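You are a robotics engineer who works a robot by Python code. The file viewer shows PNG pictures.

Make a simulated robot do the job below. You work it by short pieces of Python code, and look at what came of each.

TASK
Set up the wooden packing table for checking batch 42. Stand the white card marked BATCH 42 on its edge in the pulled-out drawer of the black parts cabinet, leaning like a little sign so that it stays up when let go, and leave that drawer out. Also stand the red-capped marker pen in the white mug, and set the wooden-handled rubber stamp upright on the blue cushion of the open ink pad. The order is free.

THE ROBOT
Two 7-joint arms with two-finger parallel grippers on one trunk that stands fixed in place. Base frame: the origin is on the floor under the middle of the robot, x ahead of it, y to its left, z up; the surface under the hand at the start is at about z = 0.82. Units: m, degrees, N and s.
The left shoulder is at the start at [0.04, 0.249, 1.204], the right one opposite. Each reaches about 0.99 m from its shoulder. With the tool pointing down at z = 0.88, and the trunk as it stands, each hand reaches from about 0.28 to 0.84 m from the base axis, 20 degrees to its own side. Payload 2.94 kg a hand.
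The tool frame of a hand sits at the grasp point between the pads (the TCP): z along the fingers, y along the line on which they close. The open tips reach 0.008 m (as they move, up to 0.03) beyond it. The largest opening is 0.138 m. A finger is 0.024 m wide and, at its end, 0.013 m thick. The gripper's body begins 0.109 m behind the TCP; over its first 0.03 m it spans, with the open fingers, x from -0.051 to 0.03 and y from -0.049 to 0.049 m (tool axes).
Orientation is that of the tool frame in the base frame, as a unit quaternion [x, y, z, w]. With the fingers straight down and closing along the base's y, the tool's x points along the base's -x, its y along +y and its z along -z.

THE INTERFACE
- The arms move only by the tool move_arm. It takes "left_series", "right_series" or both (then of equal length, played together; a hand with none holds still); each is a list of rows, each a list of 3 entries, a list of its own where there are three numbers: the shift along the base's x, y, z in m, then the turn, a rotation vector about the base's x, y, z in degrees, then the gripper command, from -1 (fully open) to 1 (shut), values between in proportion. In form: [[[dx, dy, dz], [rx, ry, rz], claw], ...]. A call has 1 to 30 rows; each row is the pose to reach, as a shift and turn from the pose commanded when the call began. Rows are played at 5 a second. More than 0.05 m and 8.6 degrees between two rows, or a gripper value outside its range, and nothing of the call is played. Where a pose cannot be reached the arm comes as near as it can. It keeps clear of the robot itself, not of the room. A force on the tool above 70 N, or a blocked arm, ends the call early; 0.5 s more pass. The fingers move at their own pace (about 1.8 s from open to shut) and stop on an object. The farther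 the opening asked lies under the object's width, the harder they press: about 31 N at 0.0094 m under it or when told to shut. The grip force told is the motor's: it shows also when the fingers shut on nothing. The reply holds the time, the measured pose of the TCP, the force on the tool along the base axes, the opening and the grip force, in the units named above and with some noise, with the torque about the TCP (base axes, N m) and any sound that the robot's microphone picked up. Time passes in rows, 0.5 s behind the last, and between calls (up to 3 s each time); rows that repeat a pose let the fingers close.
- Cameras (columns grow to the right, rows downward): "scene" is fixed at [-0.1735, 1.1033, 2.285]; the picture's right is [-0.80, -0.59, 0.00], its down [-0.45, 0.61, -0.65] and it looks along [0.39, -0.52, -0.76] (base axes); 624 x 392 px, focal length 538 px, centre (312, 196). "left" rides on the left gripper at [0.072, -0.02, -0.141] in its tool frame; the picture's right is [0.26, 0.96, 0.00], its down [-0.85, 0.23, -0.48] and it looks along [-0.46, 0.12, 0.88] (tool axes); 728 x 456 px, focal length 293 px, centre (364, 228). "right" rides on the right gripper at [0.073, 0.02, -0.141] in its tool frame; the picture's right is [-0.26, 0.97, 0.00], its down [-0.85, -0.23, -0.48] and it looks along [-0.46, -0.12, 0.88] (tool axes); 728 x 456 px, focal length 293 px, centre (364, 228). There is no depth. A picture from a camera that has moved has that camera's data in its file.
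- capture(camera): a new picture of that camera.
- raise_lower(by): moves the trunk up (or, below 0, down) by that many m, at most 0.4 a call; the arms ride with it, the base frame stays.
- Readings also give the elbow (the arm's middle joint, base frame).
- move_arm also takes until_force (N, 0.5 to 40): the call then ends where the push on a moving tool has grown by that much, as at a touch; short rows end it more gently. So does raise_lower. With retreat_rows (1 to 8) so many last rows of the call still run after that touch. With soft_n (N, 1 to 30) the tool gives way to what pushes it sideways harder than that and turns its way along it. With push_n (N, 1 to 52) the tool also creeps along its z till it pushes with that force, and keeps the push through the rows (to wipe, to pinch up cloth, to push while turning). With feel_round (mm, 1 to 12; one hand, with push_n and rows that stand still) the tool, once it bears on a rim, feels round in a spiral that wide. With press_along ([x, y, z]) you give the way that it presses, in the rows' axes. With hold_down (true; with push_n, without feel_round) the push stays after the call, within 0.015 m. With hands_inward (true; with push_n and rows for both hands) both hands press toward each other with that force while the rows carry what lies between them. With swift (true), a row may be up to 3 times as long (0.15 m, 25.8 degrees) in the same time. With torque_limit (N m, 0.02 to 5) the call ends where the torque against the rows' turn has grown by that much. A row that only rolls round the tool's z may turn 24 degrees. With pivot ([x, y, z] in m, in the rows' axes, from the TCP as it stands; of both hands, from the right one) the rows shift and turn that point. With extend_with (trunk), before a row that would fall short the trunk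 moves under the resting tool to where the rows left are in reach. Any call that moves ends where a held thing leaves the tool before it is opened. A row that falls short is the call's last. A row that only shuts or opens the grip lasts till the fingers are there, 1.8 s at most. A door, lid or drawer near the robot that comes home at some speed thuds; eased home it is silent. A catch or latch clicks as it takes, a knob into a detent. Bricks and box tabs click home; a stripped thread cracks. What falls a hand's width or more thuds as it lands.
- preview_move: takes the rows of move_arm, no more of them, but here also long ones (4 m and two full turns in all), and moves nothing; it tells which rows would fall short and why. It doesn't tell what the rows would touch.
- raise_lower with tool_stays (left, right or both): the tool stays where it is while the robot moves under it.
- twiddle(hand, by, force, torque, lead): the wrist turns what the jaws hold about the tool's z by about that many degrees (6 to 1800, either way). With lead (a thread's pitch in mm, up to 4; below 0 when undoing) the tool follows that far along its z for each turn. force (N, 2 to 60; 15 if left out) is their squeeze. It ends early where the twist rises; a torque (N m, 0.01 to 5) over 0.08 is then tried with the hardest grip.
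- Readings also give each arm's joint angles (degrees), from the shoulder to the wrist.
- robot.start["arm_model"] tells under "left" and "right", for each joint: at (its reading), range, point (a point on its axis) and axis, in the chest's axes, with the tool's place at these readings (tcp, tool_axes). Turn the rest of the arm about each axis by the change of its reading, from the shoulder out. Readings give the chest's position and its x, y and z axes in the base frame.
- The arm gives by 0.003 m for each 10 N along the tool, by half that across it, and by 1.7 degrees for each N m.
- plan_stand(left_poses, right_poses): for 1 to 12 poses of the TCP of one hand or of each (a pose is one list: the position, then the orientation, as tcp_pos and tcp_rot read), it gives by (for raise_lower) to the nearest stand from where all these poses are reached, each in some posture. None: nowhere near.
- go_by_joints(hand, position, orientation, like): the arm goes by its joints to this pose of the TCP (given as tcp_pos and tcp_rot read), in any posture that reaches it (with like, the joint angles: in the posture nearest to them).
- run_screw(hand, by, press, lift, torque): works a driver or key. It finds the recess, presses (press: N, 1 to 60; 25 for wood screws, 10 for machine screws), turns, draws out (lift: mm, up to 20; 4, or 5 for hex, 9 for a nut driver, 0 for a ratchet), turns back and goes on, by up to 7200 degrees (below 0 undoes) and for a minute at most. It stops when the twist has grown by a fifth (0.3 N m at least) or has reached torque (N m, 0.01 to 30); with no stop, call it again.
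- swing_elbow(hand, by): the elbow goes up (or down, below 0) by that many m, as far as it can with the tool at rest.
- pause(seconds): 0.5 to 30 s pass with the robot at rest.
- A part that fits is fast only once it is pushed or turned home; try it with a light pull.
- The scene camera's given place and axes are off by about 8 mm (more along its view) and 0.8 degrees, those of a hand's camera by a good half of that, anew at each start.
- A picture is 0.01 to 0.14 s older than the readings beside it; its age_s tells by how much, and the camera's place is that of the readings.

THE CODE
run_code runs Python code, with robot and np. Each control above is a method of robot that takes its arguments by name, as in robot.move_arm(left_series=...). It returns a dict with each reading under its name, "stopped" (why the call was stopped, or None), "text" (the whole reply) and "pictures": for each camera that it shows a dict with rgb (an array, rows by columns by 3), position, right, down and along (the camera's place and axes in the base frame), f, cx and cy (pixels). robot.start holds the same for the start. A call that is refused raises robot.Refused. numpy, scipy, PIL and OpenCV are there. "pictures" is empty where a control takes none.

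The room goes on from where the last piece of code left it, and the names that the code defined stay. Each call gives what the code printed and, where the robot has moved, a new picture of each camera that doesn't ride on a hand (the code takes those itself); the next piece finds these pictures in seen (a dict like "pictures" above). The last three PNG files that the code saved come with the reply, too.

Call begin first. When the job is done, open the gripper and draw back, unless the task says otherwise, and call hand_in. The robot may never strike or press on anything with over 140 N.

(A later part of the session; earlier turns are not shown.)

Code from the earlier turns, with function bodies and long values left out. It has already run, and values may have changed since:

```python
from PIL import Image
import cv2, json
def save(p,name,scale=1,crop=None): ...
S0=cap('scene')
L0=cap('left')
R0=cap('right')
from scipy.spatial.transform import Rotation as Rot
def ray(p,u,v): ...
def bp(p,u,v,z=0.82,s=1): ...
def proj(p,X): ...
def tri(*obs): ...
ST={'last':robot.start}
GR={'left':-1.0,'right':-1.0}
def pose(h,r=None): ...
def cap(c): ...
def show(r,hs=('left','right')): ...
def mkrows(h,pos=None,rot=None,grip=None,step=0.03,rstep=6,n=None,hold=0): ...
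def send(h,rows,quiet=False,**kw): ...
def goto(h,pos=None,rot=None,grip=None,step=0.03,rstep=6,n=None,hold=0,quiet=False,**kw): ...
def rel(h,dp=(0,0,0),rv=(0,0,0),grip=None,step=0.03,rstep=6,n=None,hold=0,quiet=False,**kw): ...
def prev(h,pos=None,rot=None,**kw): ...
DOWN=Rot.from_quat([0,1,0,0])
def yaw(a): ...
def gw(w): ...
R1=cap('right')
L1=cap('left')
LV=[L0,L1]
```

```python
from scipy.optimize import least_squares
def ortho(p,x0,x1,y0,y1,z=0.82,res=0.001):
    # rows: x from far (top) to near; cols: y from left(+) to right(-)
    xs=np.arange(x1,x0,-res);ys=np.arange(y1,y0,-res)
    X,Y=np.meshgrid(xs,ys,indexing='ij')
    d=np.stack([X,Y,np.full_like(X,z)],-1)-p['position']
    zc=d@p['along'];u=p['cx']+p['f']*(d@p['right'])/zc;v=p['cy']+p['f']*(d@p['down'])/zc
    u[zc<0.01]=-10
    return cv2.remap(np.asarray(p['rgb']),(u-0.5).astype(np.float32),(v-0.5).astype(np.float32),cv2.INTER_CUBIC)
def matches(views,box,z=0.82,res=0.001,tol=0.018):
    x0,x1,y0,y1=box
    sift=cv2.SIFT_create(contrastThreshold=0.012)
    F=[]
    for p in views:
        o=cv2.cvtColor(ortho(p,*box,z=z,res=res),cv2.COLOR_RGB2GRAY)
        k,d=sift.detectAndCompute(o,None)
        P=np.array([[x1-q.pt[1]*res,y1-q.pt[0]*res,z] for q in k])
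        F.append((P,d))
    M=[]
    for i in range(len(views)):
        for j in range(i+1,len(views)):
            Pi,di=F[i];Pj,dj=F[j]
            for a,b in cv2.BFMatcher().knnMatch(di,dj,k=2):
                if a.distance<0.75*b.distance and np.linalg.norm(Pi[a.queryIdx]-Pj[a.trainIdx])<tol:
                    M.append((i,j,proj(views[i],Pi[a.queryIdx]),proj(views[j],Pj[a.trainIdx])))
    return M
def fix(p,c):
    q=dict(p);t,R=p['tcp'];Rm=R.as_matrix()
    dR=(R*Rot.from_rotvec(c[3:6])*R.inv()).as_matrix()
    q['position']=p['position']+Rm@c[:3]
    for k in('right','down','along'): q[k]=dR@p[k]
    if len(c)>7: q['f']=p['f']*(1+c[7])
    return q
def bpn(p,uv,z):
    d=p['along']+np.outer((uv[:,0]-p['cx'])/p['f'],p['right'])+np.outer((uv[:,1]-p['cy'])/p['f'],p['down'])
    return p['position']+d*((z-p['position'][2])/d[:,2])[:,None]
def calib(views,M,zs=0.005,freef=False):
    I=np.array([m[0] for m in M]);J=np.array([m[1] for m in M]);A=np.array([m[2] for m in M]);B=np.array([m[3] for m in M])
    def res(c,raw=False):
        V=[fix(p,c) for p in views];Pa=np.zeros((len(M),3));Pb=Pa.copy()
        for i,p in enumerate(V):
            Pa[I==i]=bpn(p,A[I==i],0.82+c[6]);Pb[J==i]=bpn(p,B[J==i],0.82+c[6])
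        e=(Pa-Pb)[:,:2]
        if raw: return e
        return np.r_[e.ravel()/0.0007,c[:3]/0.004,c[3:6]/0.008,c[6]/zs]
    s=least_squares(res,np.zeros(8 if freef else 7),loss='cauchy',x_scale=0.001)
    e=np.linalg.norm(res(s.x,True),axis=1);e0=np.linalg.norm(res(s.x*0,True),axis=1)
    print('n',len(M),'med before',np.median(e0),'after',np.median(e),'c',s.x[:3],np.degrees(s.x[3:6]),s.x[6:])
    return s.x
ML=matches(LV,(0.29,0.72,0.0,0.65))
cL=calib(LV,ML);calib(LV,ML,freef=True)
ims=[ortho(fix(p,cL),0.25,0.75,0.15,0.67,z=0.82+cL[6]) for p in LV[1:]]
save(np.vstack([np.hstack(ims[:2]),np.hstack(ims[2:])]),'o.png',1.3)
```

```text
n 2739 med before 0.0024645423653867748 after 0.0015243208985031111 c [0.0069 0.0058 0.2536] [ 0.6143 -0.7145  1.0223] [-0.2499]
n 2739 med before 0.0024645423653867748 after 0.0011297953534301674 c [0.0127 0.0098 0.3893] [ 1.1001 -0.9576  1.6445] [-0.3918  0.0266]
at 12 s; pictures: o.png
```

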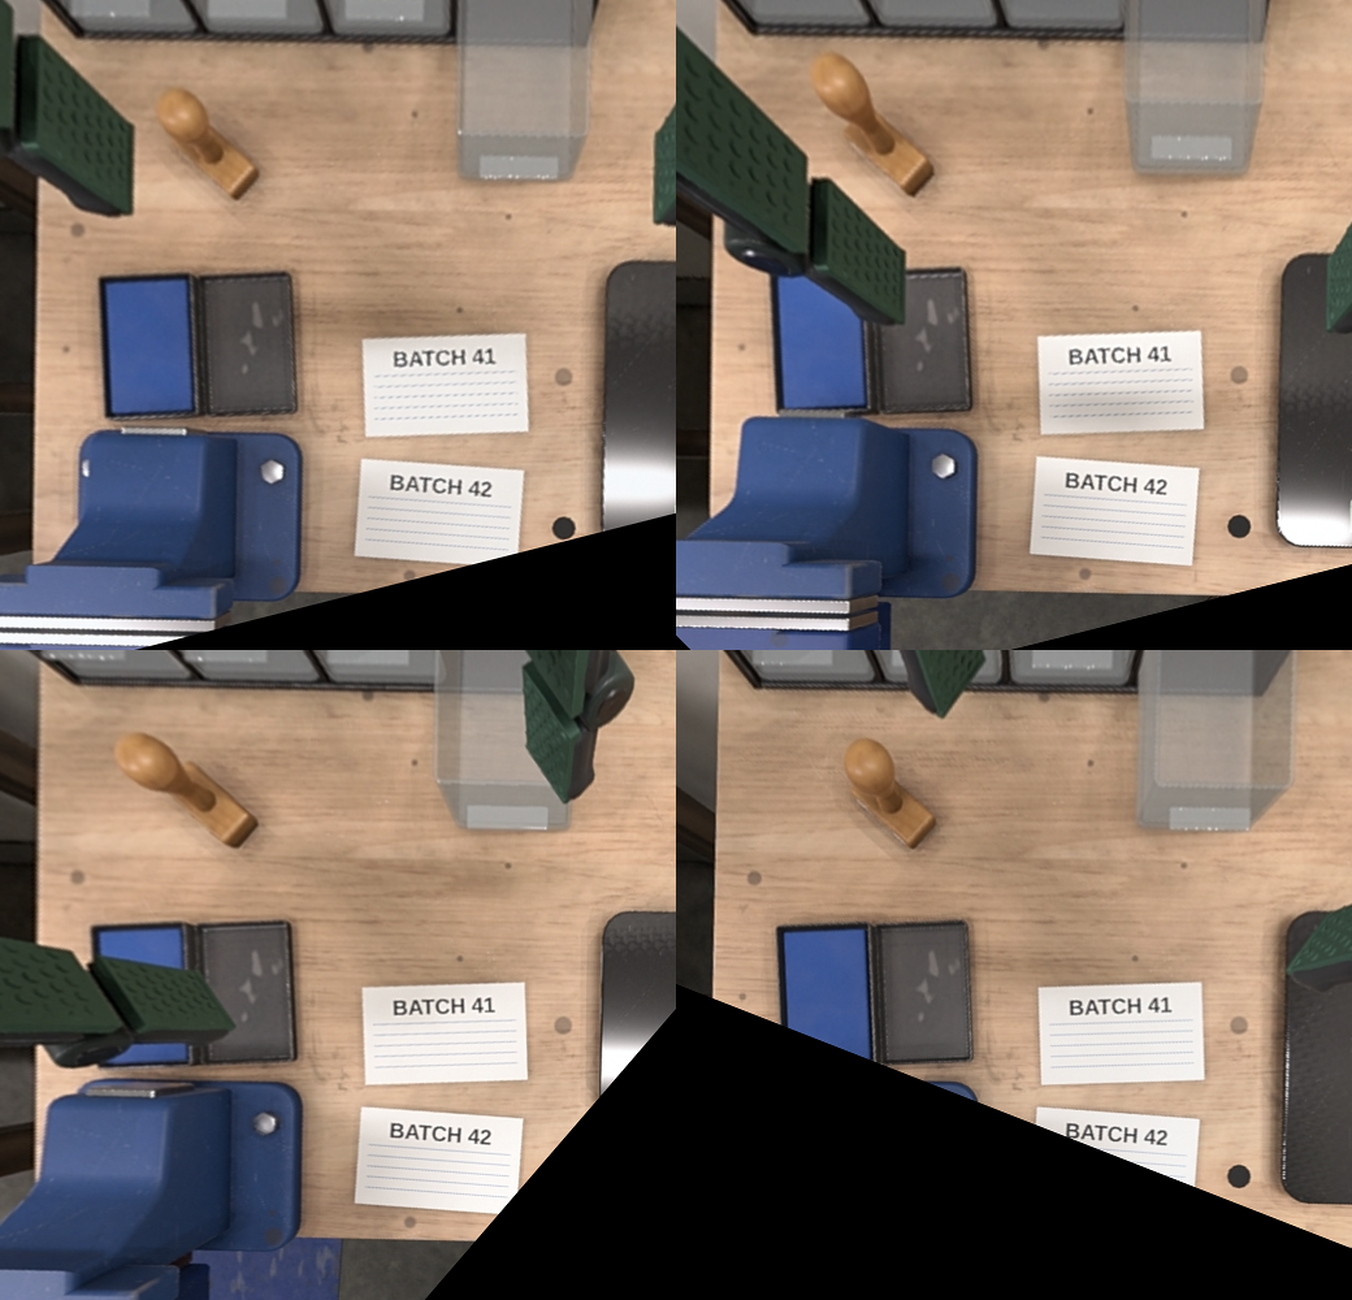

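```python
def fix(p,c):
    q=dict(p);t,R=p['tcp'];Rm=R.as_matrix()
    dR=(R*Rot.from_rotvec(c[3:6])*R.inv()).as_matrix()
    q['position']=p['position']+Rm@c[:3]
    for k in('right','down','along'): q[k]=dR@p[k]
    q['f']=p['f']*(1+c[6]); q['k1']=c[7]
    return q
def bpn(p,uv,z):
    a=(uv[:,0]-p['cx'])/p['f'];b=(uv[:,1]-p['cy'])/p['f'];s=1+p.get('k1',0)*(a*a+b*b)
    d=p['along']+np.outer(a*s,p['right'])+np.outer(b*s,p['down'])
    return p['position']+d*((z-p['position'][2])/d[:,2])[:,None]
def calib(views,M,mask=(1,1,1,1,1,1,0,0),z=0.82,perview=False):
    mask=np.array(mask,float)
    I=np.array([m[0] for m in M]);J=np.array([m[1] for m in M]);A=np.array([m[2] for m in M]);B=np.array([m[3] for m in M])
    n=len(views)
    def res(x,raw=False):
        c=x[:8]*mask
        V=[fix(p,c) for p in views];Pa=np.zeros((len(M),3));Pb=Pa.copy()
        for i,p in enumerate(V):
            if perview: p['position']=p['position']+x[8+3*i:11+3*i]
            Pa[I==i]=bpn(p,A[I==i],z);Pb[J==i]=bpn(p,B[J==i],z)
        e=(Pa-Pb)[:,:2]
        if raw: return e
        e=e/0.0007; r2=(e*e).sum(1,keepdims=True)+1e-9
        e=e*np.sqrt(np.log1p(r2)/r2)*0.2
        return np.r_[e.ravel(),x[:3]/0.004,x[3:6]/0.008,x[6:8]/0.1,x[8:]/0.001]
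    s=least_squares(res,np.zeros(8+(3*n if perview else 0)),x_scale=0.001)
    e=np.linalg.norm(res(s.x,True),axis=1);e0=np.linalg.norm(res(s.x*0,True),axis=1)
    print('n',len(M),'med before %.5f after %.5f'%(np.median(e0),np.median(e)),'c',s.x[:3],np.degrees(s.x[3:6]),s.x[6:])
    return s.x[:8]*mask
calib(LV,ML);calib(LV,ML,(1,1,1,1,1,1,0,1));cL=calib(LV,ML,(1,)*8);calib(LV,ML,(1,)*8,perview=True);calib(LV,ML,perview=True)
```

```text
n 2739 med before 0.00246 after 0.00183 c [0.0036 0.0017 0.0014] [ 0.338  -0.2887  0.2939] [0. 0.]
n 2739 med before 0.00246 after 0.00173 c [0.0038 0.0014 0.0026] [ 0.2711 -0.4016  0.2885] [0.     0.0063]
n 2739 med before 0.00246 after 0.00174 c [0.0037 0.0013 0.0027] [ 0.2666 -0.3978  0.2843] [-0.0005  0.0062]
n 2739 med before 0.00246 after 0.00061 c [ 0.0047  0.0005 -0.0015] [ 0.1635 -0.3642  0.2374] [-0.003   0.0015 -0.0005 -0.0002 -0.001   0.0014  0.0006  0.0008 -0.0011
 -0.0001 -0.0005  0.0001 -0.0004  0.0004  0.0001  0.0001  0.0005]
n 2739 med before 0.00246 after 0.00061 c [ 0.0052  0.0007 -0.0022] [ 0.1928 -0.3718  0.2863] [ 0.     -0.     -0.0006 -0.0004 -0.0009  0.0014  0.0007  0.0009 -0.0011
 -0.     -0.0005  0.0002 -0.0003  0.0003  0.0002  0.0001  0.0004]
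at 12 s; pictures: none, as the robot has not moved
```

```python
cL=calib(LV,ML,perview=True)
goto('left',[0.48,0.42,1.13],yaw(0))
RV=[R0,R1]
for pos,a in [([0.45,-0.30,1.00],35),([0.44,-0.20,1.02],70),([0.47,-0.12,1.06],0)]:
    r=goto('right',pos,yaw(a),hold=3)
    p=cap('right');RV.append(p)
for i in (2,3,4): save(RV[i],f'r{i}.png',2)
```

```text
n 2739 med before 0.00246 after 0.00061 c [ 0.0052  0.0007 -0.0022] [ 0.1928 -0.3718  0.2863] [ 0.     -0.     -0.0006 -0.0004 -0.0009  0.0014  0.0007  0.0009 -0.0011
 -0.     -0.0005  0.0002 -0.0003  0.0003  0.0002  0.0001  0.0004]
left pos [0.4812 0.4195 1.1299] rot [-0.003  1.    -0.001  0.002] F [0.3, 0.5, -1.3] T [0.0, -0.03, 0.02] w 0.1378 gf 0.1 
   q [-39.0, 125.2, 55.5, 110.7, 120.0, -85.3, 37.0] elb [0.143, 0.5496, 1.4001]
  > left joints allow a turn about the tool's z of: [210.0, -150.0]
right pos [ 0.4479 -0.3006  0.9984] rot [-0.298  0.955  0.001 -0.003] F [-0.3, 0.4, 0.2] T [-0.01, 0.04, 0.02] w 0.138 gf 0.0 
   q [74.9, 85.6, -65.4, 114.8, -81.5, 86.7, -168.2] elb [0.2348, -0.5751, 1.2722]
  > right joints allow a turn about the tool's z of: [340.0, 0.0]
right pos [ 0.4457 -0.2721  1.0055] rot [-0.382  0.924  0.003  0.003] F [0.1, -0.6, 0.1] T [0.02, 0.01, 0.01] w 0.138 gf 0.0 
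   q [61.4, 76.2, -43.9, 115.4, -86.7, 98.4, -172.6] elb [0.2625, -0.5648, 1.2085]
  > right hand out of reach, approached as far as the arm can: row 2 (row 2: joint 7 at its end (1 is at the shoulder); short by 0.005 m and 2.0 degrees)
  > right joints allow a turn about the tool's z of: [340.0, 0.0]
right pos [ 0.4702 -0.1191  1.0599] rot [0.001 1.    0.    0.001] F [-0.1, -0.1, 0.3] T [0.01, 0.01, 0.01] w 0.138 gf 0.0 
   q [86.5, 56.3, -59.5, 106.3, -81.9, 100.4, -110.7] elb [0.3785, -0.4489, 1.2538]
  > right joints allow a turn about the tool's z of: [280.0, -60.0]
at 19 s; pictures: scene, r2.png, r3.png, r4.png
```

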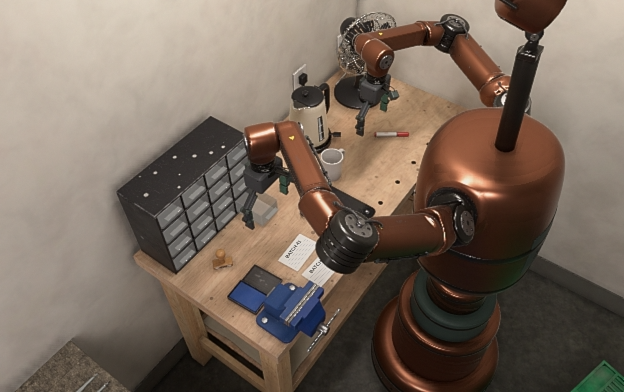

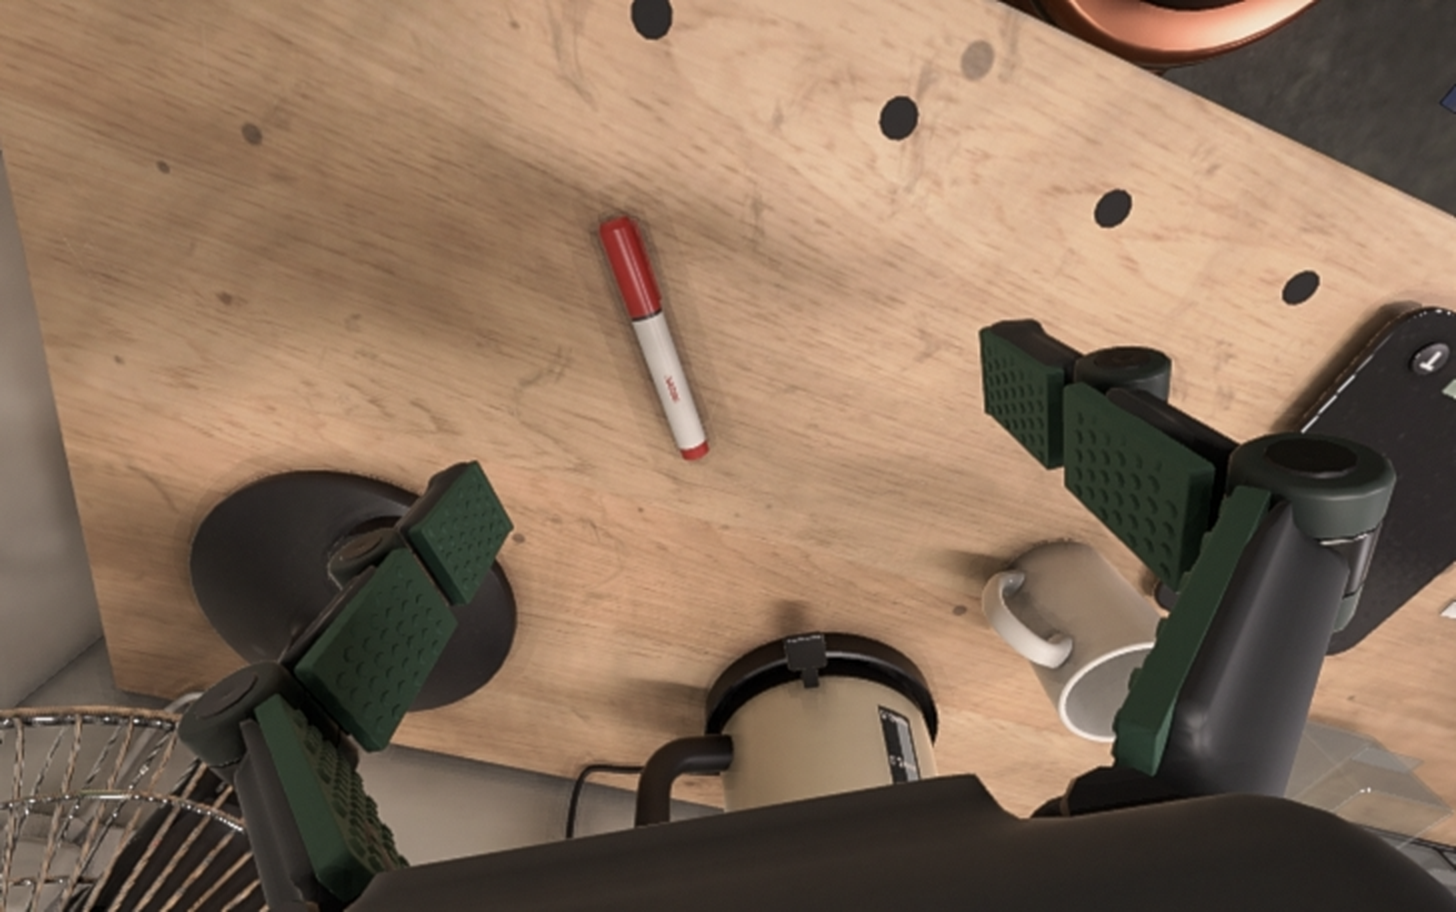

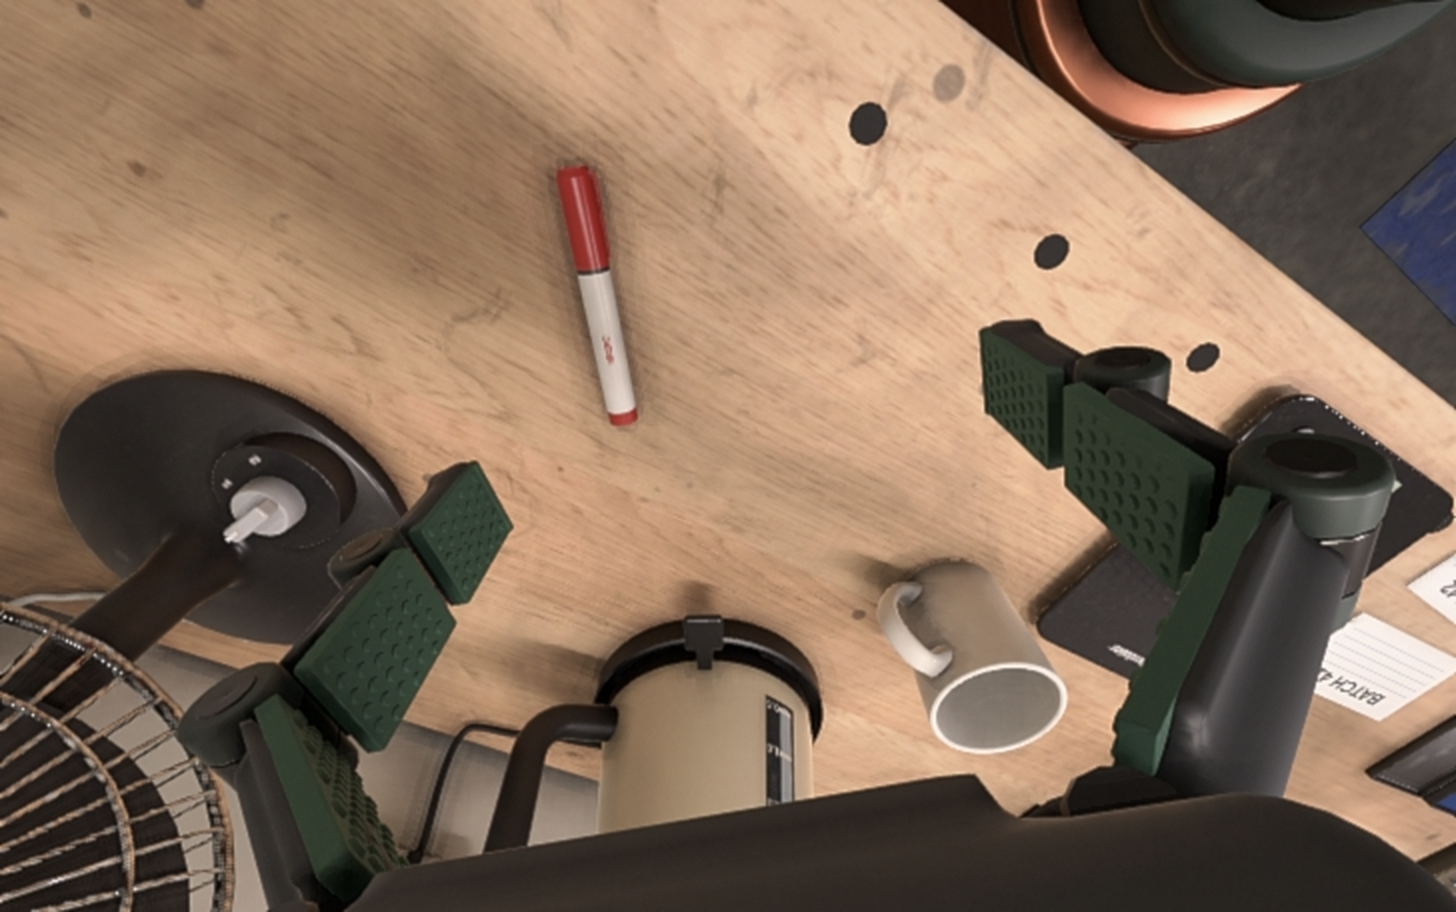

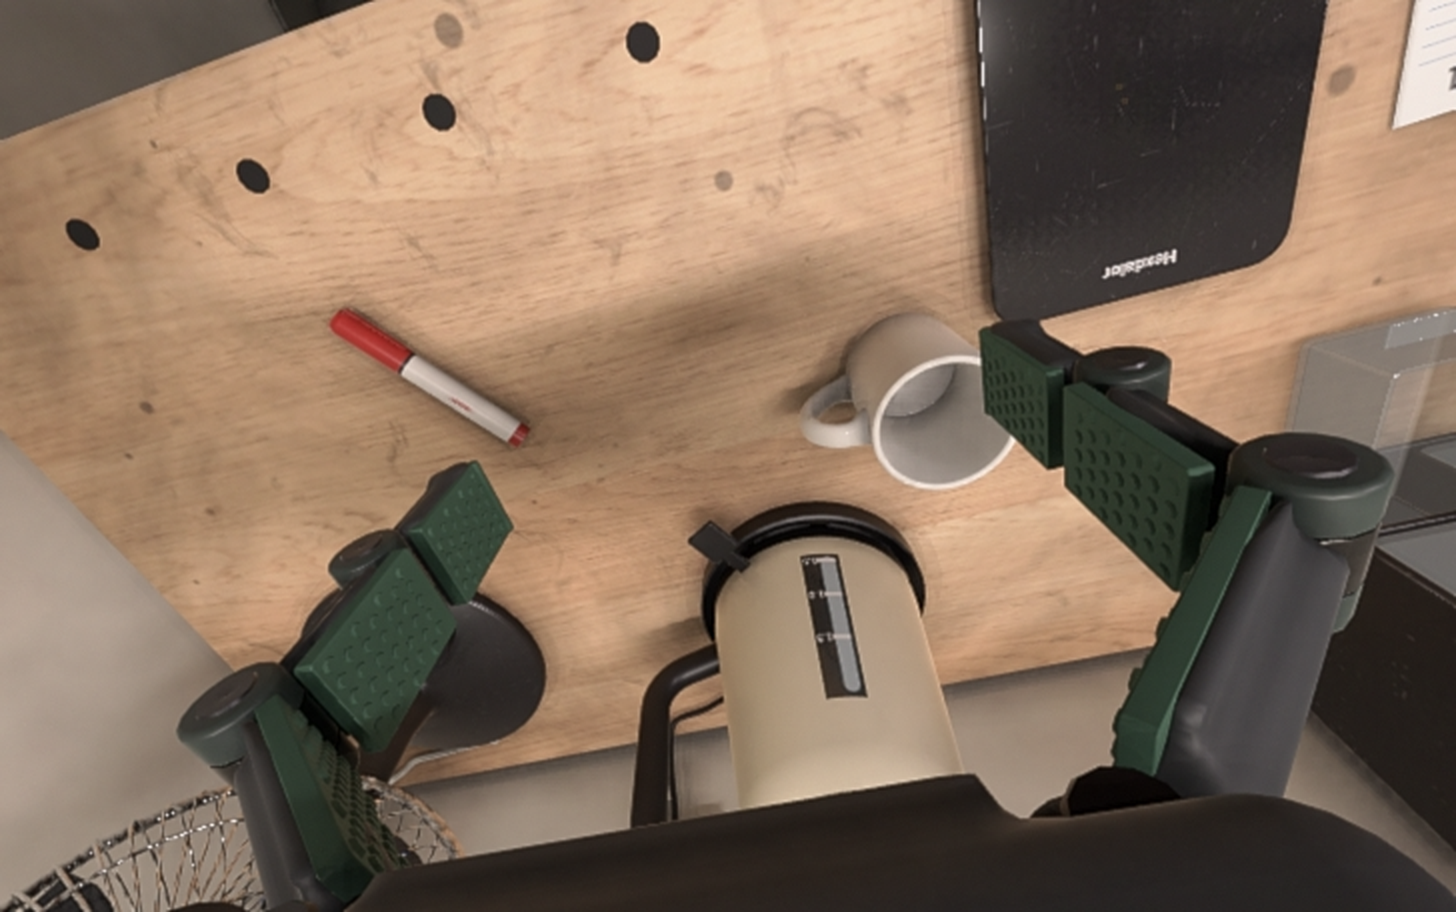

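```python
MR=matches(RV,(0.29,0.72,-0.65,0.1))
cR=calib(RV,MR,perview=True)
RF=[fix(p,cR) for p in RV];LF=[fix(p,cL) for p in LV]
def T(*obs): return tri(*[(p,u/2,v/2) for p,u,v in obs])
print('cap end',T((RF[0],186,296),(RF[1],591,249),(RF[2],615,221),(RF[3],573,169),(RF[4],338,317)))
print('tail',T((RF[0],356,399),(RF[1],744,372),(RF[2],696,455),(RF[3],624,421),(RF[4],524,437)))
print('mug rim',T((RF[0],654,375),(RF[1],1211,334),(RF[3],998,707),(RF[4],945,421)))
# rim circle fit
def circ(views_pts,x0):
    def res(x):
        return np.concatenate([np.linalg.norm(bpn(p,np.array(uv)/2,x[2])[:,:2]-x[:2],axis=1)-x[3] for p,uv in views_pts])
    s=least_squares(res,x0);return s.x,np.abs(s.fun).max()
print(circ([(RF[0],[(654,320),(713,375),(657,431),(595,375)]),(RF[1],[(1238,267),(1284,312),(1186,402),(1140,345)]),(RF[3],[(1012,662),(1067,695),(980,753),(929,718)]),(RF[4],[(955,355),(872,428),(935,489)])],[0.55,0,0.93,0.04]))
AM=robot.start['arm_model']
def chest(r=None):
    r=r or ST['last'];return np.array(r['chest position']),np.array(r['chest axes']).T
def fk(h,q,ch=None):
    m=AM[h];cp,cR_=ch or chest()
    R=np.eye(3);t=np.zeros(3);pts=[]
    for i in range(7):
        a=np.array(m['axis'][i]);p=np.array(m['point'][i])
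        pts.append(R@p+t)
        Ri=Rot.from_rotvec(a/np.linalg.norm(a)*np.radians(q[i]-m['at'][i])).as_matrix()
        t=R@(p-Ri@p)+t;R=R@Ri
    tcp=R@np.array(m['tcp'])+t;Rt=R@np.array(m['tool_axes']).T
    return cp+cR_@tcp,cR_@Rt,np.array([cp+cR_@p for p in pts])
for h in('left','right'):
    a=fk(h,ST['last'][h+'_joint angles']);print(a[0],pose(h)[0],Rot.from_matrix(a[1]).as_quat(),a[2],ST['last'][h+'_elbow'])
print(chest())
```

```text
n 4458 med before 0.00272 after 0.00037 c [-0.0019 -0.0002  0.0049] [-0.422  -0.2233  0.3392] [ 0.      0.     -0.0006  0.0008  0.0002  0.0002  0.0003  0.0004 -0.0007
  0.0007 -0.0011  0.0006 -0.0004  0.0003  0.0006 -0.0015 -0.0002]
cap end (array([ 0.4298, -0.3622,  0.8287]), [0.0009, 0.0006, 0.0012, 0.0001, 0.0016])
tail (array([ 0.5403, -0.2852,  0.8288]), [0.0006, 0.0005, 0.0019, 0.0005, 0.0021])
mug rim (array([ 0.5595, -0.0197,  0.913 ]), [0.0006, 0.0007, 0.001, 0.001])
(array([ 0.5613, -0.0202,  0.9141,  0.0395]), np.float64(0.0008681832374533086))
[0.4813 0.4204 1.1297] [0.4816 0.4205 1.13  ] [-0.0026  1.      0.0018  0.0004] [[0.0469 0.1749 1.1955]
 [0.0339 0.2474 1.2008]
 [0.0592 0.3415 1.2569]
 [0.1477 0.5506 1.3914]
 [0.2535 0.5062 1.4008]
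 [0.481  0.4194 1.3868]
 [0.4811 0.4196 1.3317]] [0.1468, 0.5502, 1.3916]
[ 0.4698 -0.12    1.061 ] [ 0.4702 -0.1191  1.0599] [-0.0001  1.     -0.0006  0.0004] [[ 0.0468 -0.175   1.1955]
 [ 0.07   -0.2429  1.2135]
 [ 0.158  -0.3121  1.2229]
 [ 0.3818 -0.4491  1.2515]
 [ 0.4493 -0.3591  1.2759]
 [ 0.4696 -0.1197  1.318 ]
 [ 0.4697 -0.1197  1.263 ]] [0.3785, -0.4489, 1.2538]
(array([0.0273, 0.0004, 1.1969]), array([[ 0.9972,  0.    ,  0.0742],
       [ 0.    ,  1.    ,  0.0004],
       [-0.0742, -0.0004,  0.9972]]))
at 19 s; pictures: none, as the robot has not moved
```

```python
r=goto('right',[0.45,-0.20,0.93],yaw(0),grip=1,hold=5)
r=goto('right',[0.45,-0.20,0.875],yaw(0),hold=2)
r=rel('right',[0,0,-0.04],step=0.002,until_force=3)
p=cap('right');save(p,'r.png',2);print(p['tcp'][0])
r=rel('right',[0,0,0.05],hold=1)
```

```text
right pos [ 0.4496 -0.2015  0.9292] rot [0. 1. 0. 0.] F [0.2, 0.7, -0.9] T [0.02, 0.0, -0.02] w 0.0 gf 21.3 
   q [69.8, 67.1, -62.4, 115.0, -92.4, 89.0, -117.8] elb [0.3173, -0.5241, 1.1961]
  > right joints allow a turn about the tool's z of: [290.0, -50.0]
right pos [ 0.4499 -0.1996  0.8746] rot [-0.001  1.    -0.001 -0.002] F [-0.6, 0.9, 0.3] T [-0.02, 0.0, 0.03] w 0.0 gf 22.0 
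   q [65.6, 64.5, -65.2, 113.8, -98.2, 85.2, -117.6] elb [0.3191, -0.5201, 1.1667]
  > right joints allow a turn about the tool's z of: [300.0, -50.0]
right pos [ 0.4496 -0.1999  0.8465] rot [-0.001  1.    -0.001 -0.001] F [-1.8, -0.6, 0.6] T [0.03, 0.0, 0.01] w 0.0 gf 22.1 
   q [64.0, 63.4, -67.6, 112.3, -100.9, 82.3, -118.0] elb [0.3211, -0.5182, 1.1555]
STOPPED stopped in row 17 (right hand): the force on the tool changed by as much as was asked; the commanded pose now lies on the row's line, as far along as the tool got
  > right joints allow a turn about the tool's z of: [300.0, -50.0]
  > stopped in row 17 (right hand): the force on the tool changed by as much as was asked; the commanded pose now lies on the row's line, as far along as the tool got
[ 0.4496 -0.1999  0.8465]
right pos [ 0.4509 -0.1988  0.8972] rot [-0.001  1.    -0.001 -0.001] F [0.4, 0.6, 0.1] T [0.01, -0.01, -0.01] w 0.0 gf 22.2 
   q [67.7, 65.3, -64.9, 114.0, -95.9, 86.2, -117.6] elb [0.3206, -0.5226, 1.1834]
  > right joints allow a turn about the tool's z of: [290.0, -50.0]
at 27 s; pictures: scene, r.png
```

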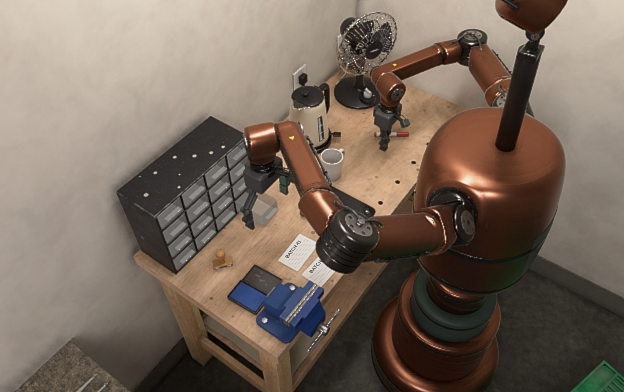

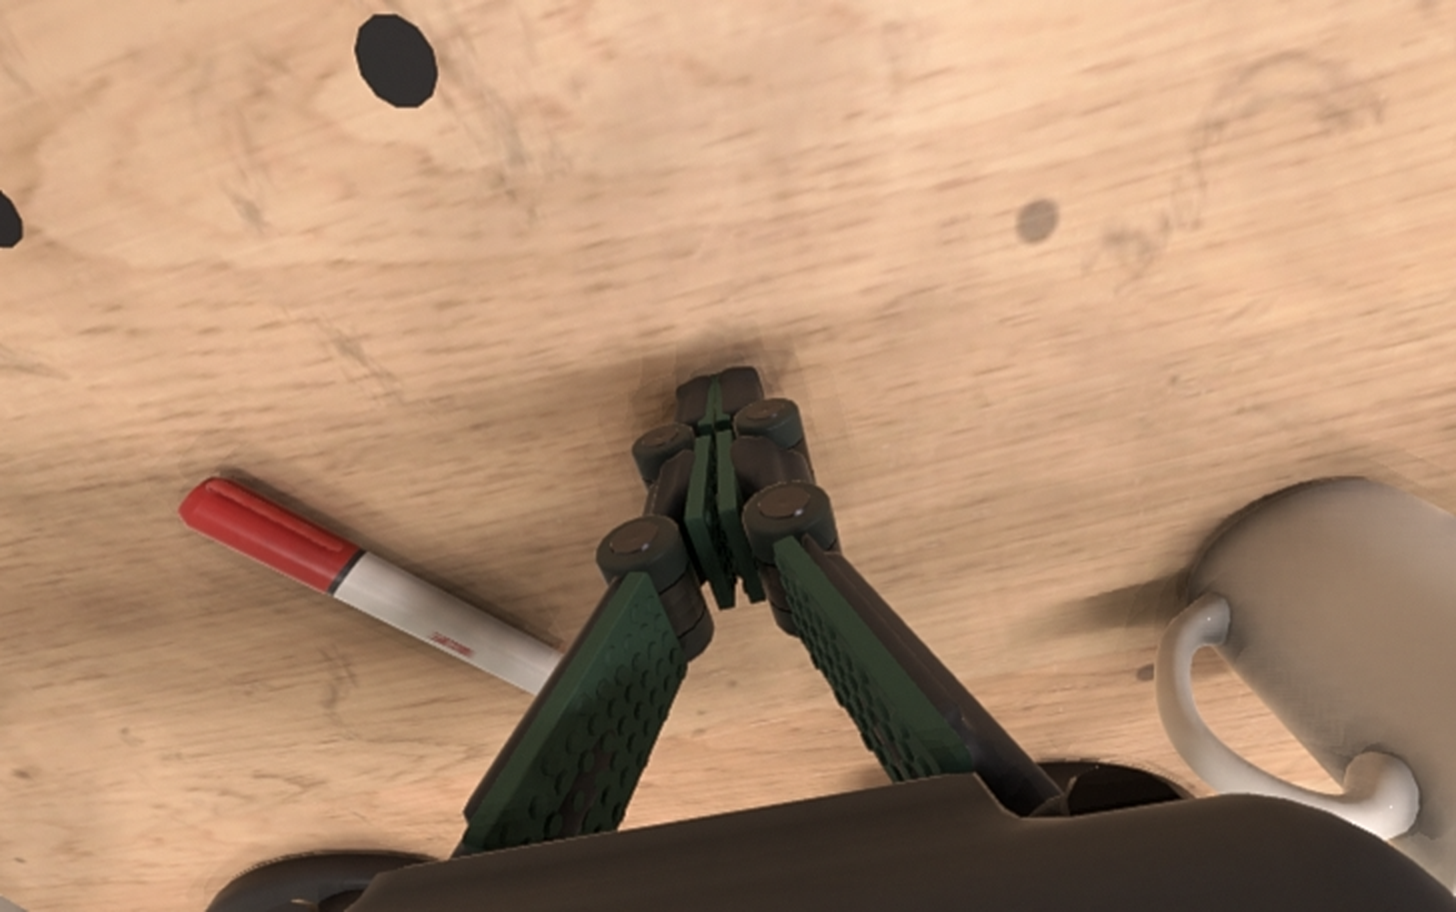

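```python
RT=fix(p,cR)
def intool(p,u,v,axis,val,s=2):
    t,R=p['tcp'];o,d=ray(p,u/s,v/s);o=R.inv().apply(o-t);d=R.inv().apply(d)
    return o+d*(val-o[axis])/d[axis]
for uv in[(716,374),(714,428),(714,434),(679,384),(756,367)]: print(uv,intool(RT,*uv,0,0.012))
for uv in[(979,329),(1052,370),(985,412),(1049,467),(1064,386),(1203,470)]: print('open',uv,intool(RF[4],*uv,1,0.069))
for uv in[(474,461),(513,528),(408,538),(454,604)]: print('open',uv,intool(RF[4],*uv,1,-0.069))
print('knot',T((RT,1037,220),(RF[4],724,180),(RF[1],976,112),(RF[0],490,183)))
print('hole',T((RT,396,61),(RF[4],438,112),(RF[1],719,44),(RF[0],407,72),(RF[2],898,118),(RF[3],868,123)))
capE=np.array([0.4298,-0.3622,0.8287]);tail=np.array([0.5403,-0.2852,0.8288])
print(bp(RT,196,495,0.8287,2))
d=(tail-capE)/np.linalg.norm(tail-capE);ya=np.degrees(np.arctan2(d[1],d[0]));print(ya)
def ori(ya,tilt,roll=0): # yaw, then fingers tilted forward (along yaw) by tilt
    return Rot.from_euler('z',ya,degrees=True)*Rot.from_euler('y',-tilt,degrees=True)*Rot.from_euler('x',roll,degrees=True)*DOWN
Rg=ori(ya,30);print(Rg.as_matrix())
G=capE+d*0.028
prev('right',G-Rg.apply([0,0,0.10]),Rg)
```

```text
(716, 374) [0.012  0.0025 0.0245]
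(714, 428) [ 0.012   0.0024 -0.0118]
(714, 434) [ 0.012   0.0025 -0.015 ]
(679, 384) [ 0.012  -0.0089  0.0244]
(756, 367) [0.012  0.0145 0.0215]
open (979, 329) [ 0.0176  0.069  -0.0021]
open (1052, 370) [ 0.0203  0.069  -0.0374]
open (985, 412) [-0.0047  0.069  -0.0022]
open (1049, 467) [-0.0018  0.069  -0.0357]
open (1064, 386) [ 0.0188  0.069  -0.0417]
open (1203, 470) [ 0.0211  0.069  -0.0756]
open (474, 461) [ 0.0131 -0.069   0.0076]
open (513, 528) [-0.0117 -0.069   0.0086]
open (408, 538) [ 0.0143 -0.069  -0.0306]
open (454, 604) [-0.0068 -0.069  -0.0298]
knot (array([ 0.4192, -0.1053,  0.8213]), [0.0003, 0.0018, 0.0009, 0.0013])
hole (array([ 0.3335, -0.2376,  0.7525]), [0.0362, 0.0345, 0.0097, 0.0748, 0.0055, 0.0022])
[ 0.4299 -0.3641  0.8287]
34.87004031697409
[[-0.7105 -0.5717  0.4102]
 [-0.4951  0.8205  0.2859]
 [-0.5     0.     -0.866 ]]
right hand would fall short: row 7, 8 (row 7: joint 7 at its end (1 is at the shoulder); short by 0.006 m and 1.0 degrees; another posture of the arm reaches the last pose; with extend_with the robot looks for a place from which the rows are in reach)
at 27 s; pictures: scene
```

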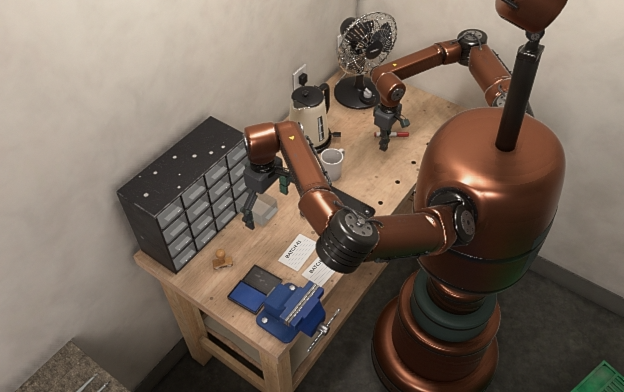

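```python
def zoom(p,box,s=6,grid=10,gain=1.0):
    a=np.asarray(p['rgb']).astype(float)
    a=255*(a/255)**(1/gain)
    im=Image.fromarray(a.astype(np.uint8)).crop(box).resize(((box[2]-box[0])*s,(box[3]-box[1])*s),Image.BICUBIC)
    a=np.array(im)
    if grid:
        for u in range(-(-box[0]//grid)*grid,box[2],grid):
            x=(u-box[0])*s;cv2.line(a,(x,0),(x,8),(255,255,0),1);cv2.putText(a,str(u),(x-12,20),0,0.38,(255,255,0),1)
        for v in range(-(-box[1]//grid)*grid,box[3],grid):
            y=(v-box[1])*s;cv2.line(a,(0,y),(8,y),(255,255,0),1);cv2.putText(a,str(v),(10,y+4),0,0.38,(255,255,0),1)
        for u in range(-(-box[0]//grid)*grid,box[2],grid):
            for v in range(-(-box[1]//grid)*grid,box[3],grid):
                cv2.circle(a,((u-box[0])*s,(v-box[1])*s),1,(255,0,255),-1)
    return a
def med(V): return {'rgb':np.median([p['rgb'] for p in V],axis=0).astype(np.uint8)}
a=np.hstack([zoom(med(RV),(180,215,280,315),7,gain=1.5),zoom(med(RV),(465,145,565,245),7,gain=1.5)])
b=np.hstack([zoom(med(LV),(180,155,280,255),7,gain=1.5),zoom(med(LV),(445,220,545,320),7,gain=1.5)])
save(np.vstack([a,b]),'z.png')
```

```text
at 27 s; pictures: z.png
```

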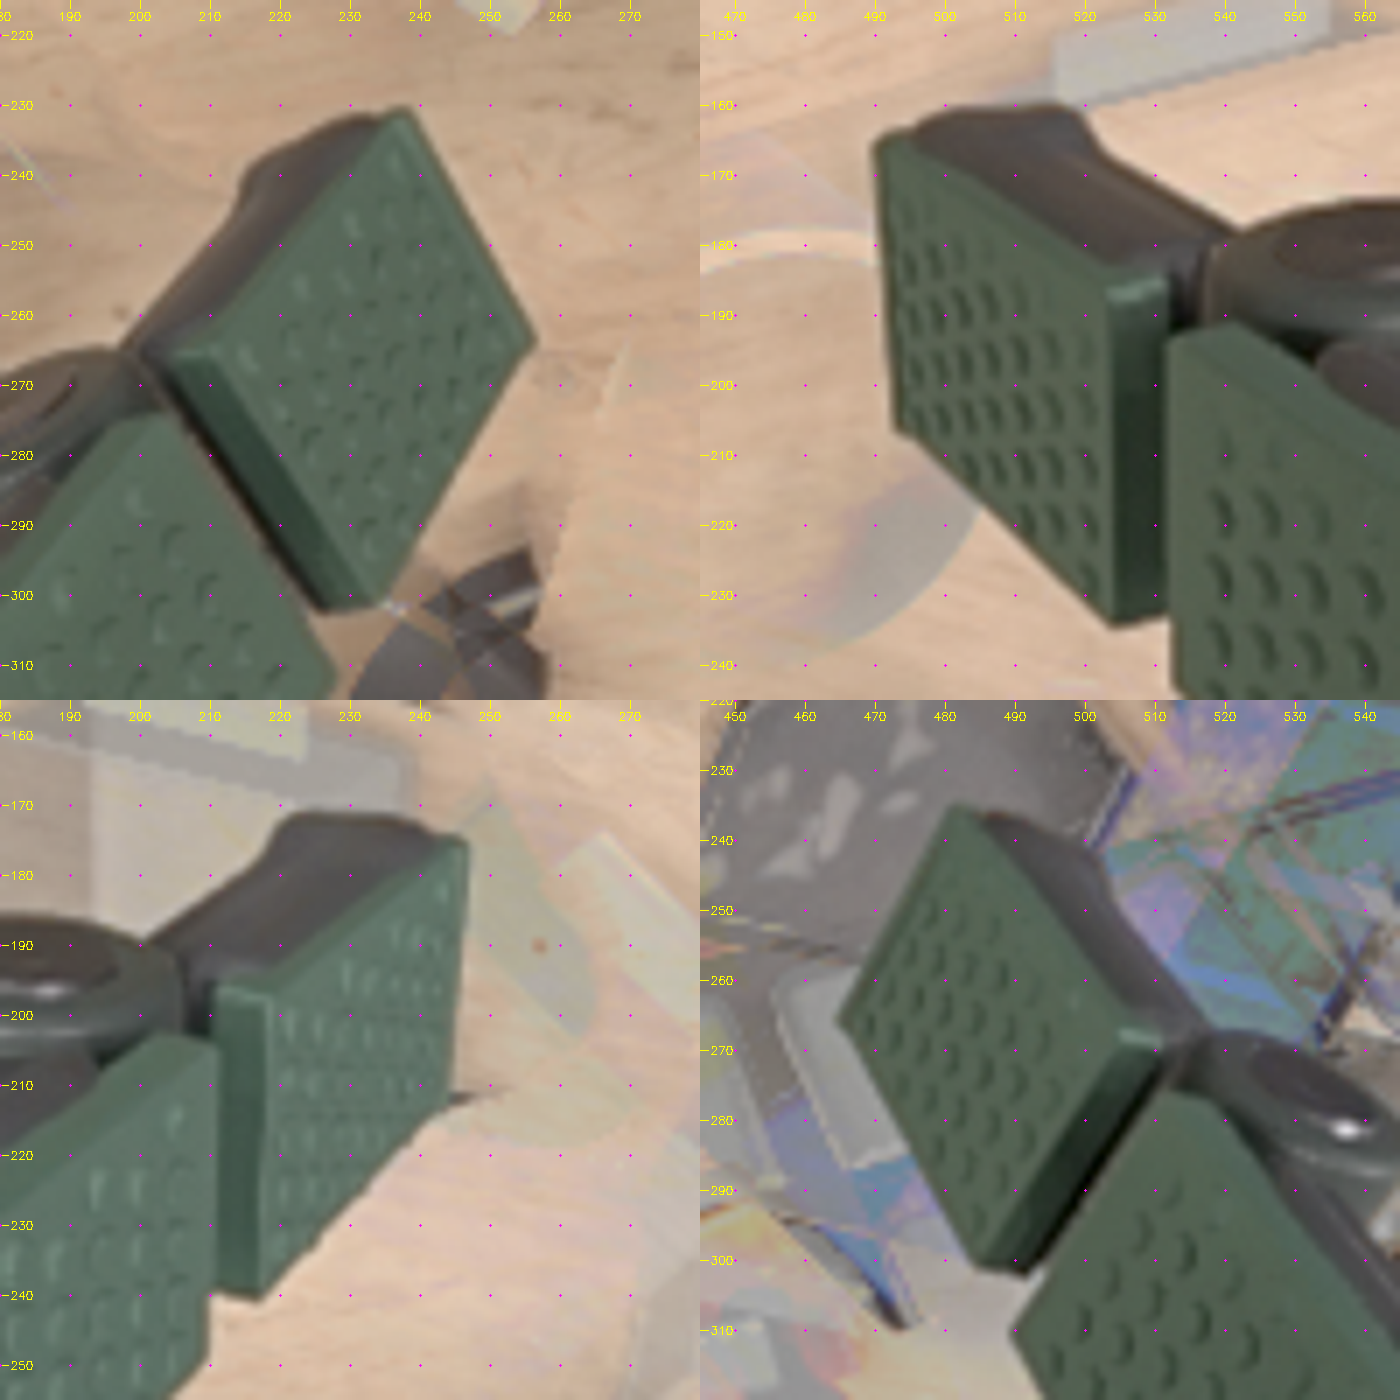

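```python
PADS={'right':{(-1,1,0):(239.3,230.5),(-1,-1,0):(256.8,263.8),(-1,1,1):(210.5,266),(-1,-1,1):(234.5,301.5),(1,1,0):(489.5,165),(1,-1,0):(492.7,206.5),(1,1,1):(523.3,186.5),(1,-1,1):(524,235)},
'left':{(-1,1,0):(247,175),(-1,-1,0):(244,212.5),(-1,1,1):(218.5,197),(-1,-1,1):(217.5,241),(1,1,0):(480.5,235),(1,-1,0):(464.5,265.8),(1,1,1):(505,268),(1,-1,1):(484.5,300.5)}}
RV2=RV+[p];MR=matches(RV2,(0.29,0.72,-0.65,0.1))
DD={}
for h,V,M in(('left',LV,ML),('right',RV2,MR)):
    DD[h]=(V,np.array([m[0] for m in M]),np.array([m[1] for m in M]),np.array([m[2] for m in M]),np.array([m[3] for m in M]))
def jres(x,raw=False):
    out=[];k=18;g=x[12:17];z=0.82+x[17];rep={}
    for hi,h in enumerate(('left','right')):
        c=np.r_[x[6*hi:6*hi+6],0,0];V,I,J,A,B=DD[h]
        Pa=np.zeros((len(I),3));Pb=Pa.copy()
        for i,p_ in enumerate(V):
            q=fix(p_,c);q['position']=q['position']+x[k:k+3];out.append(x[k:k+3]/0.0008);k+=3
            Pa[I==i]=bpn(q,A[I==i],z);Pb[J==i]=bpn(q,B[J==i],z)
        e=(Pa-Pb)[:,:2];rep[h]=np.median(np.linalg.norm(e,axis=1));e=e/0.0007;r2=(e*e).sum(1,keepdims=True)+1e-9
        out.append((e*np.sqrt(np.log1p(r2)/r2)*0.2).ravel())
        q=fix(V[2],c);t,R=q['tcp'];pe=[]
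        for (sy,sx,rear),uv in PADS[h].items():
            X=np.array([sx*(0.012+g[0]),sy*(0.069+g[1+rear]),(0.008+g[3]) if not rear else -0.028+g[4]])
            pe.append(proj(q,t+R.apply(X))-uv)
        rep[h+'p']=np.round(pe,1).ravel();out.append(np.ravel(pe)/0.6)
        out+= [c[:3]/0.004,c[3:6]/0.008]
    out.append(g/np.array([.002,.002,.002,.002,.01]));out.append([x[17]/0.003])
    return rep if raw else np.concatenate(out)
s=least_squares(jres,np.zeros(18+3*11),x_scale=0.001)
print(jres(s.x,True));print(s.x[:3],np.degrees(s.x[3:6]),s.x[6:9],np.degrees(s.x[9:12]),s.x[12:18]);print(s.x[18:])
cL=np.r_[s.x[:6],0,0];cR=np.r_[s.x[6:12],0,0];ZT=0.82+s.x[17]
RT=fix(p,cR)
for uv in[(716,374),(714,428),(714,434),(679,384),(756,367)]: print(uv,intool(RT,*uv,0,0.012))
RF=[fix(p,cR) for p in RV];LF=[fix(p,cL) for p in LV]
print('cap end',T((RF[0],186,296),(RF[1],591,249),(RF[2],615,221),(RF[3],573,169),(RF[4],338,317),(RT,196,495)))
print('tail',T((RF[0],356,399),(RF[1],744,372),(RF[2],696,455),(RF[3],624,421),(RF[4],524,437)))
print(circ([(RF[0],[(654,320),(713,375),(657,431),(595,375)]),(RF[1],[(1238,267),(1284,312),(1186,402),(1140,345)]),(RF[3],[(1012,662),(1067,695),(980,753),(929,718)]),(RF[4],[(955,355),(872,428),(935,489)])],[0.55,0,0.93,0.04]))
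print('c41',[T((LF[2],*a),(LF[3],*b),(LF[4],*c)) for a,b,c in[((662,271),(807,127),(509,178)),((644,386),(697,234),(577,301))]],bp(RF[0],1012,13,ZT,2),bp(RF[0],1023,141,ZT,2))
```

```text
{'left': np.float64(0.0006372198557449907), 'leftp': array([ 0.3,  0.3,  0. ,  0.3,  0. ,  0.5, -0.7, -0.3,  0.4, -0.1, -0.2,
       -0.3,  0.3, -0.9, -0.3,  0.4]), 'right': np.float64(0.0003710047438716297), 'rightp': array([-0.6,  0.3,  0.3, -0.2,  0.1, -0.9, -0. , -0. ,  0.1,  0.1, -0.1,
       -0.5, -0.1,  0.8,  0.1,  0.2])}
[ 0.0053 -0.0022 -0.0029] [ 0.133  -0.3088 -0.1776] [-0.0025 -0.0006  0.0074] [-0.4096 -0.2491  0.5417] [-0.0004 -0.0006  0.0009 -0.0017  0.0028 -0.0011]
[-0.0016  0.0001 -0.0006  0.0016  0.0006  0.0009 -0.0009 -0.0005 -0.0007
 -0.0004 -0.0002 -0.      0.0012  0.0001  0.0002  0.0002  0.0002  0.0001
  0.      0.0009  0.0005 -0.0012  0.001  -0.0008  0.0002 -0.0004  0.0006
  0.0009 -0.0014 -0.0001 -0.0001 -0.0003  0.0001]
(716, 374) [0.012  0.0021 0.0251]
(714, 428) [ 0.012   0.002  -0.0108]
(714, 434) [ 0.012  0.002 -0.014]
(679, 384) [ 0.012  -0.0092  0.0251]
(756, 367) [0.012  0.0139 0.022 ]
cap end (array([ 0.4298, -0.362 ,  0.8279]), [0.0006, 0.0005, 0.0017, 0.0005, 0.0019, 0.0007])
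tail (array([ 0.5404, -0.2858,  0.8274]), [0.0008, 0.0009, 0.0023, 0.0005, 0.0024])
(array([ 0.5624, -0.0214,  0.9122,  0.0395]), np.float64(0.0012956475934460532))
c41 [(array([0.4201, 0.2603, 0.823 ]), [0.0005, 0.0004, 0.0009]), (array([0.4961, 0.2641, 0.8209]), [0.0007, 0.0011, 0.0016])] [0.4207 0.2596 0.8189] [0.4969 0.2637 0.8189]
at 27 s; pictures: none, as the robot has not moved
```

```python
capE=np.array([0.4298,-0.362,0.8275]);tail=np.array([0.5404,-0.2858,0.8275])
d=(tail-capE)/np.linalg.norm(tail-capE);ya=np.degrees(np.arctan2(d[1],d[0]));print(ya)
r=goto('right',[0.45,-0.25,1.0],yaw(-70),grip=gw(0.05))
r=goto('right',[0.45,-0.28,1.0],yaw(ya-180))
Rg=ori(ya-180,-30);print(Rg.as_matrix())
G=capE+d*0.028
prev('right',G-Rg.apply([0,0,0.10]),Rg)
```

```text
34.565647375034885
right pos [ 0.4499 -0.2515  1.0019] rot [0.574 0.819 0.    0.   ] F [-0.3, -0.5, -0.1] T [-0.01, 0.01, 0.0] w 0.0498 gf 0.0 
   q [71.5, 76.5, -57.0, 115.1, -84.4, 92.9, -55.0] elb [0.2788, -0.5553, 1.2367]
  > right joints allow a turn about the tool's z of: [220.0, -110.0]
right pos [ 0.4494 -0.2793  0.997 ] rot [ 0.954  0.3    0.    -0.003] F [-0.7, 0.2, -0.3] T [-0.03, -0.02, -0.02] w 0.0498 gf 0.1 
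   q [71.7, 81.4, -59.7, 114.9, -83.1, 89.7, 15.4] elb [0.254, -0.569, 1.2512]
  > right joints allow a turn about the tool's z of: [150.0, -180.0]
[[ 0.7132  0.5674  0.4117]
 [ 0.4913 -0.8235  0.2837]
 [ 0.5     0.     -0.866 ]]
every row is in reach
at 33 s; pictures: scene
```

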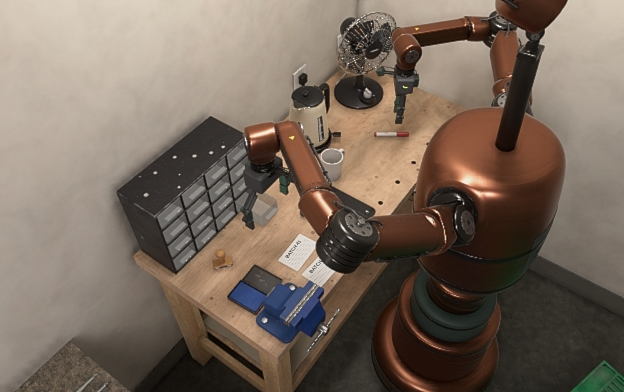

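```python
def bpa(p,u,v,axis,val,s=2):
    o,d_=ray(p,u/s,v/s);return o+d_*(val-o[axis])/d_[axis]
print(bpa(S0,893,10,0,0.90,2.5),bpa(RF[2],20,695,0,0.90),bpa(RF[2],95,643,0,0.90))
r=goto('right',[0.43,-0.32,0.95],ori(ya-180,-15),hold=1)
```

```text
[ 0.9    -0.6691  1.1092] [ 0.9    -0.7056  0.8298] [ 0.9    -0.7001  0.7767]
right pos [ 0.4311 -0.3205  0.9514] rot [ 0.947  0.292  0.125 -0.038] F [0.7, -0.1, 0.2] T [-0.01, -0.02, 0.0] w 0.0498 gf 0.1 
   q [56.1, 99.2, -58.1, 125.1, -86.7, 61.6, 7.8] elb [0.1467, -0.6026, 1.2757]
  > right joints allow a turn about the tool's z of: [160.0, -180.0]
at 34 s; pictures: scene
```

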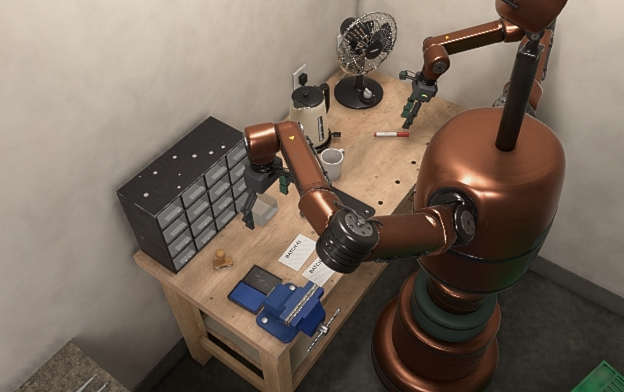

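```python
r=robot.swing_elbow(hand='right',by=0.13);ST['last']=r;show(r,('right',))
zt=Rg.apply([0,0,1])
# TCP such that the lowest corner of the shut tip is 1.5 mm over the table and the pad sits on the cap
tipc=Rg.apply([-0.012,0,0.0275]);print(tipc)
Gt=capE+d*0.030-Rg.apply([-0.002,0,0.020]);Gt[2]=ZT+0.002-tipc[2];print(Gt)
r=goto('right',Gt+[0,0,0.05],Rg,hold=2)
p=fix(cap('right'),cR)
def mark(p,pts,s=2,name='r.png',crop=None):
    im=Image.fromarray(np.asarray(p['rgb']));a=np.array(im.resize((im.width*s,im.height*s),Image.LANCZOS))
    for X in pts:
        u,v=proj(p,X)*s
        if abs(u)<1e4 and abs(v)<1e4: cv2.drawMarker(a,(int(u),int(v)),(0,255,255),cv2.MARKER_CROSS,12,1)
    if crop: a=a[crop[1]*s:crop[3]*s,crop[0]*s:crop[2]*s]
    save(a,name)
mark(p,[capE,tail,capE+d*0.03])
```

```text
right pos [ 0.4306 -0.3206  0.9516] rot [ 0.947  0.292  0.124 -0.039] F [0.4, 0.3, -0.2] T [0.04, -0.02, 0.0] w 0.0498 gf 0.0 
   q [131.9, 94.9, -146.0, 124.3, -81.9, 43.9, 5.5] elb [0.1647, -0.5723, 1.3789]
  > right hand out of reach, approached as far as the arm can: row 1
[ 0.0028  0.0019 -0.0298]
[ 0.4477 -0.3497  0.8507]
right pos [ 0.4479 -0.3491  0.8994] rot [ 0.922  0.286  0.25  -0.075] F [-0.1, 0.1, -0.2] T [0.02, -0.01, 0.01] w 0.0498 gf 0.1 
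   q [111.9, 104.1, -139.0, 122.7, -88.9, 23.2, -4.0] elb [0.123, -0.5974, 1.3261]
  > right joints allow a turn about the tool's z of: [180.0, -160.0]
at 39 s; pictures: scene, r.png
```

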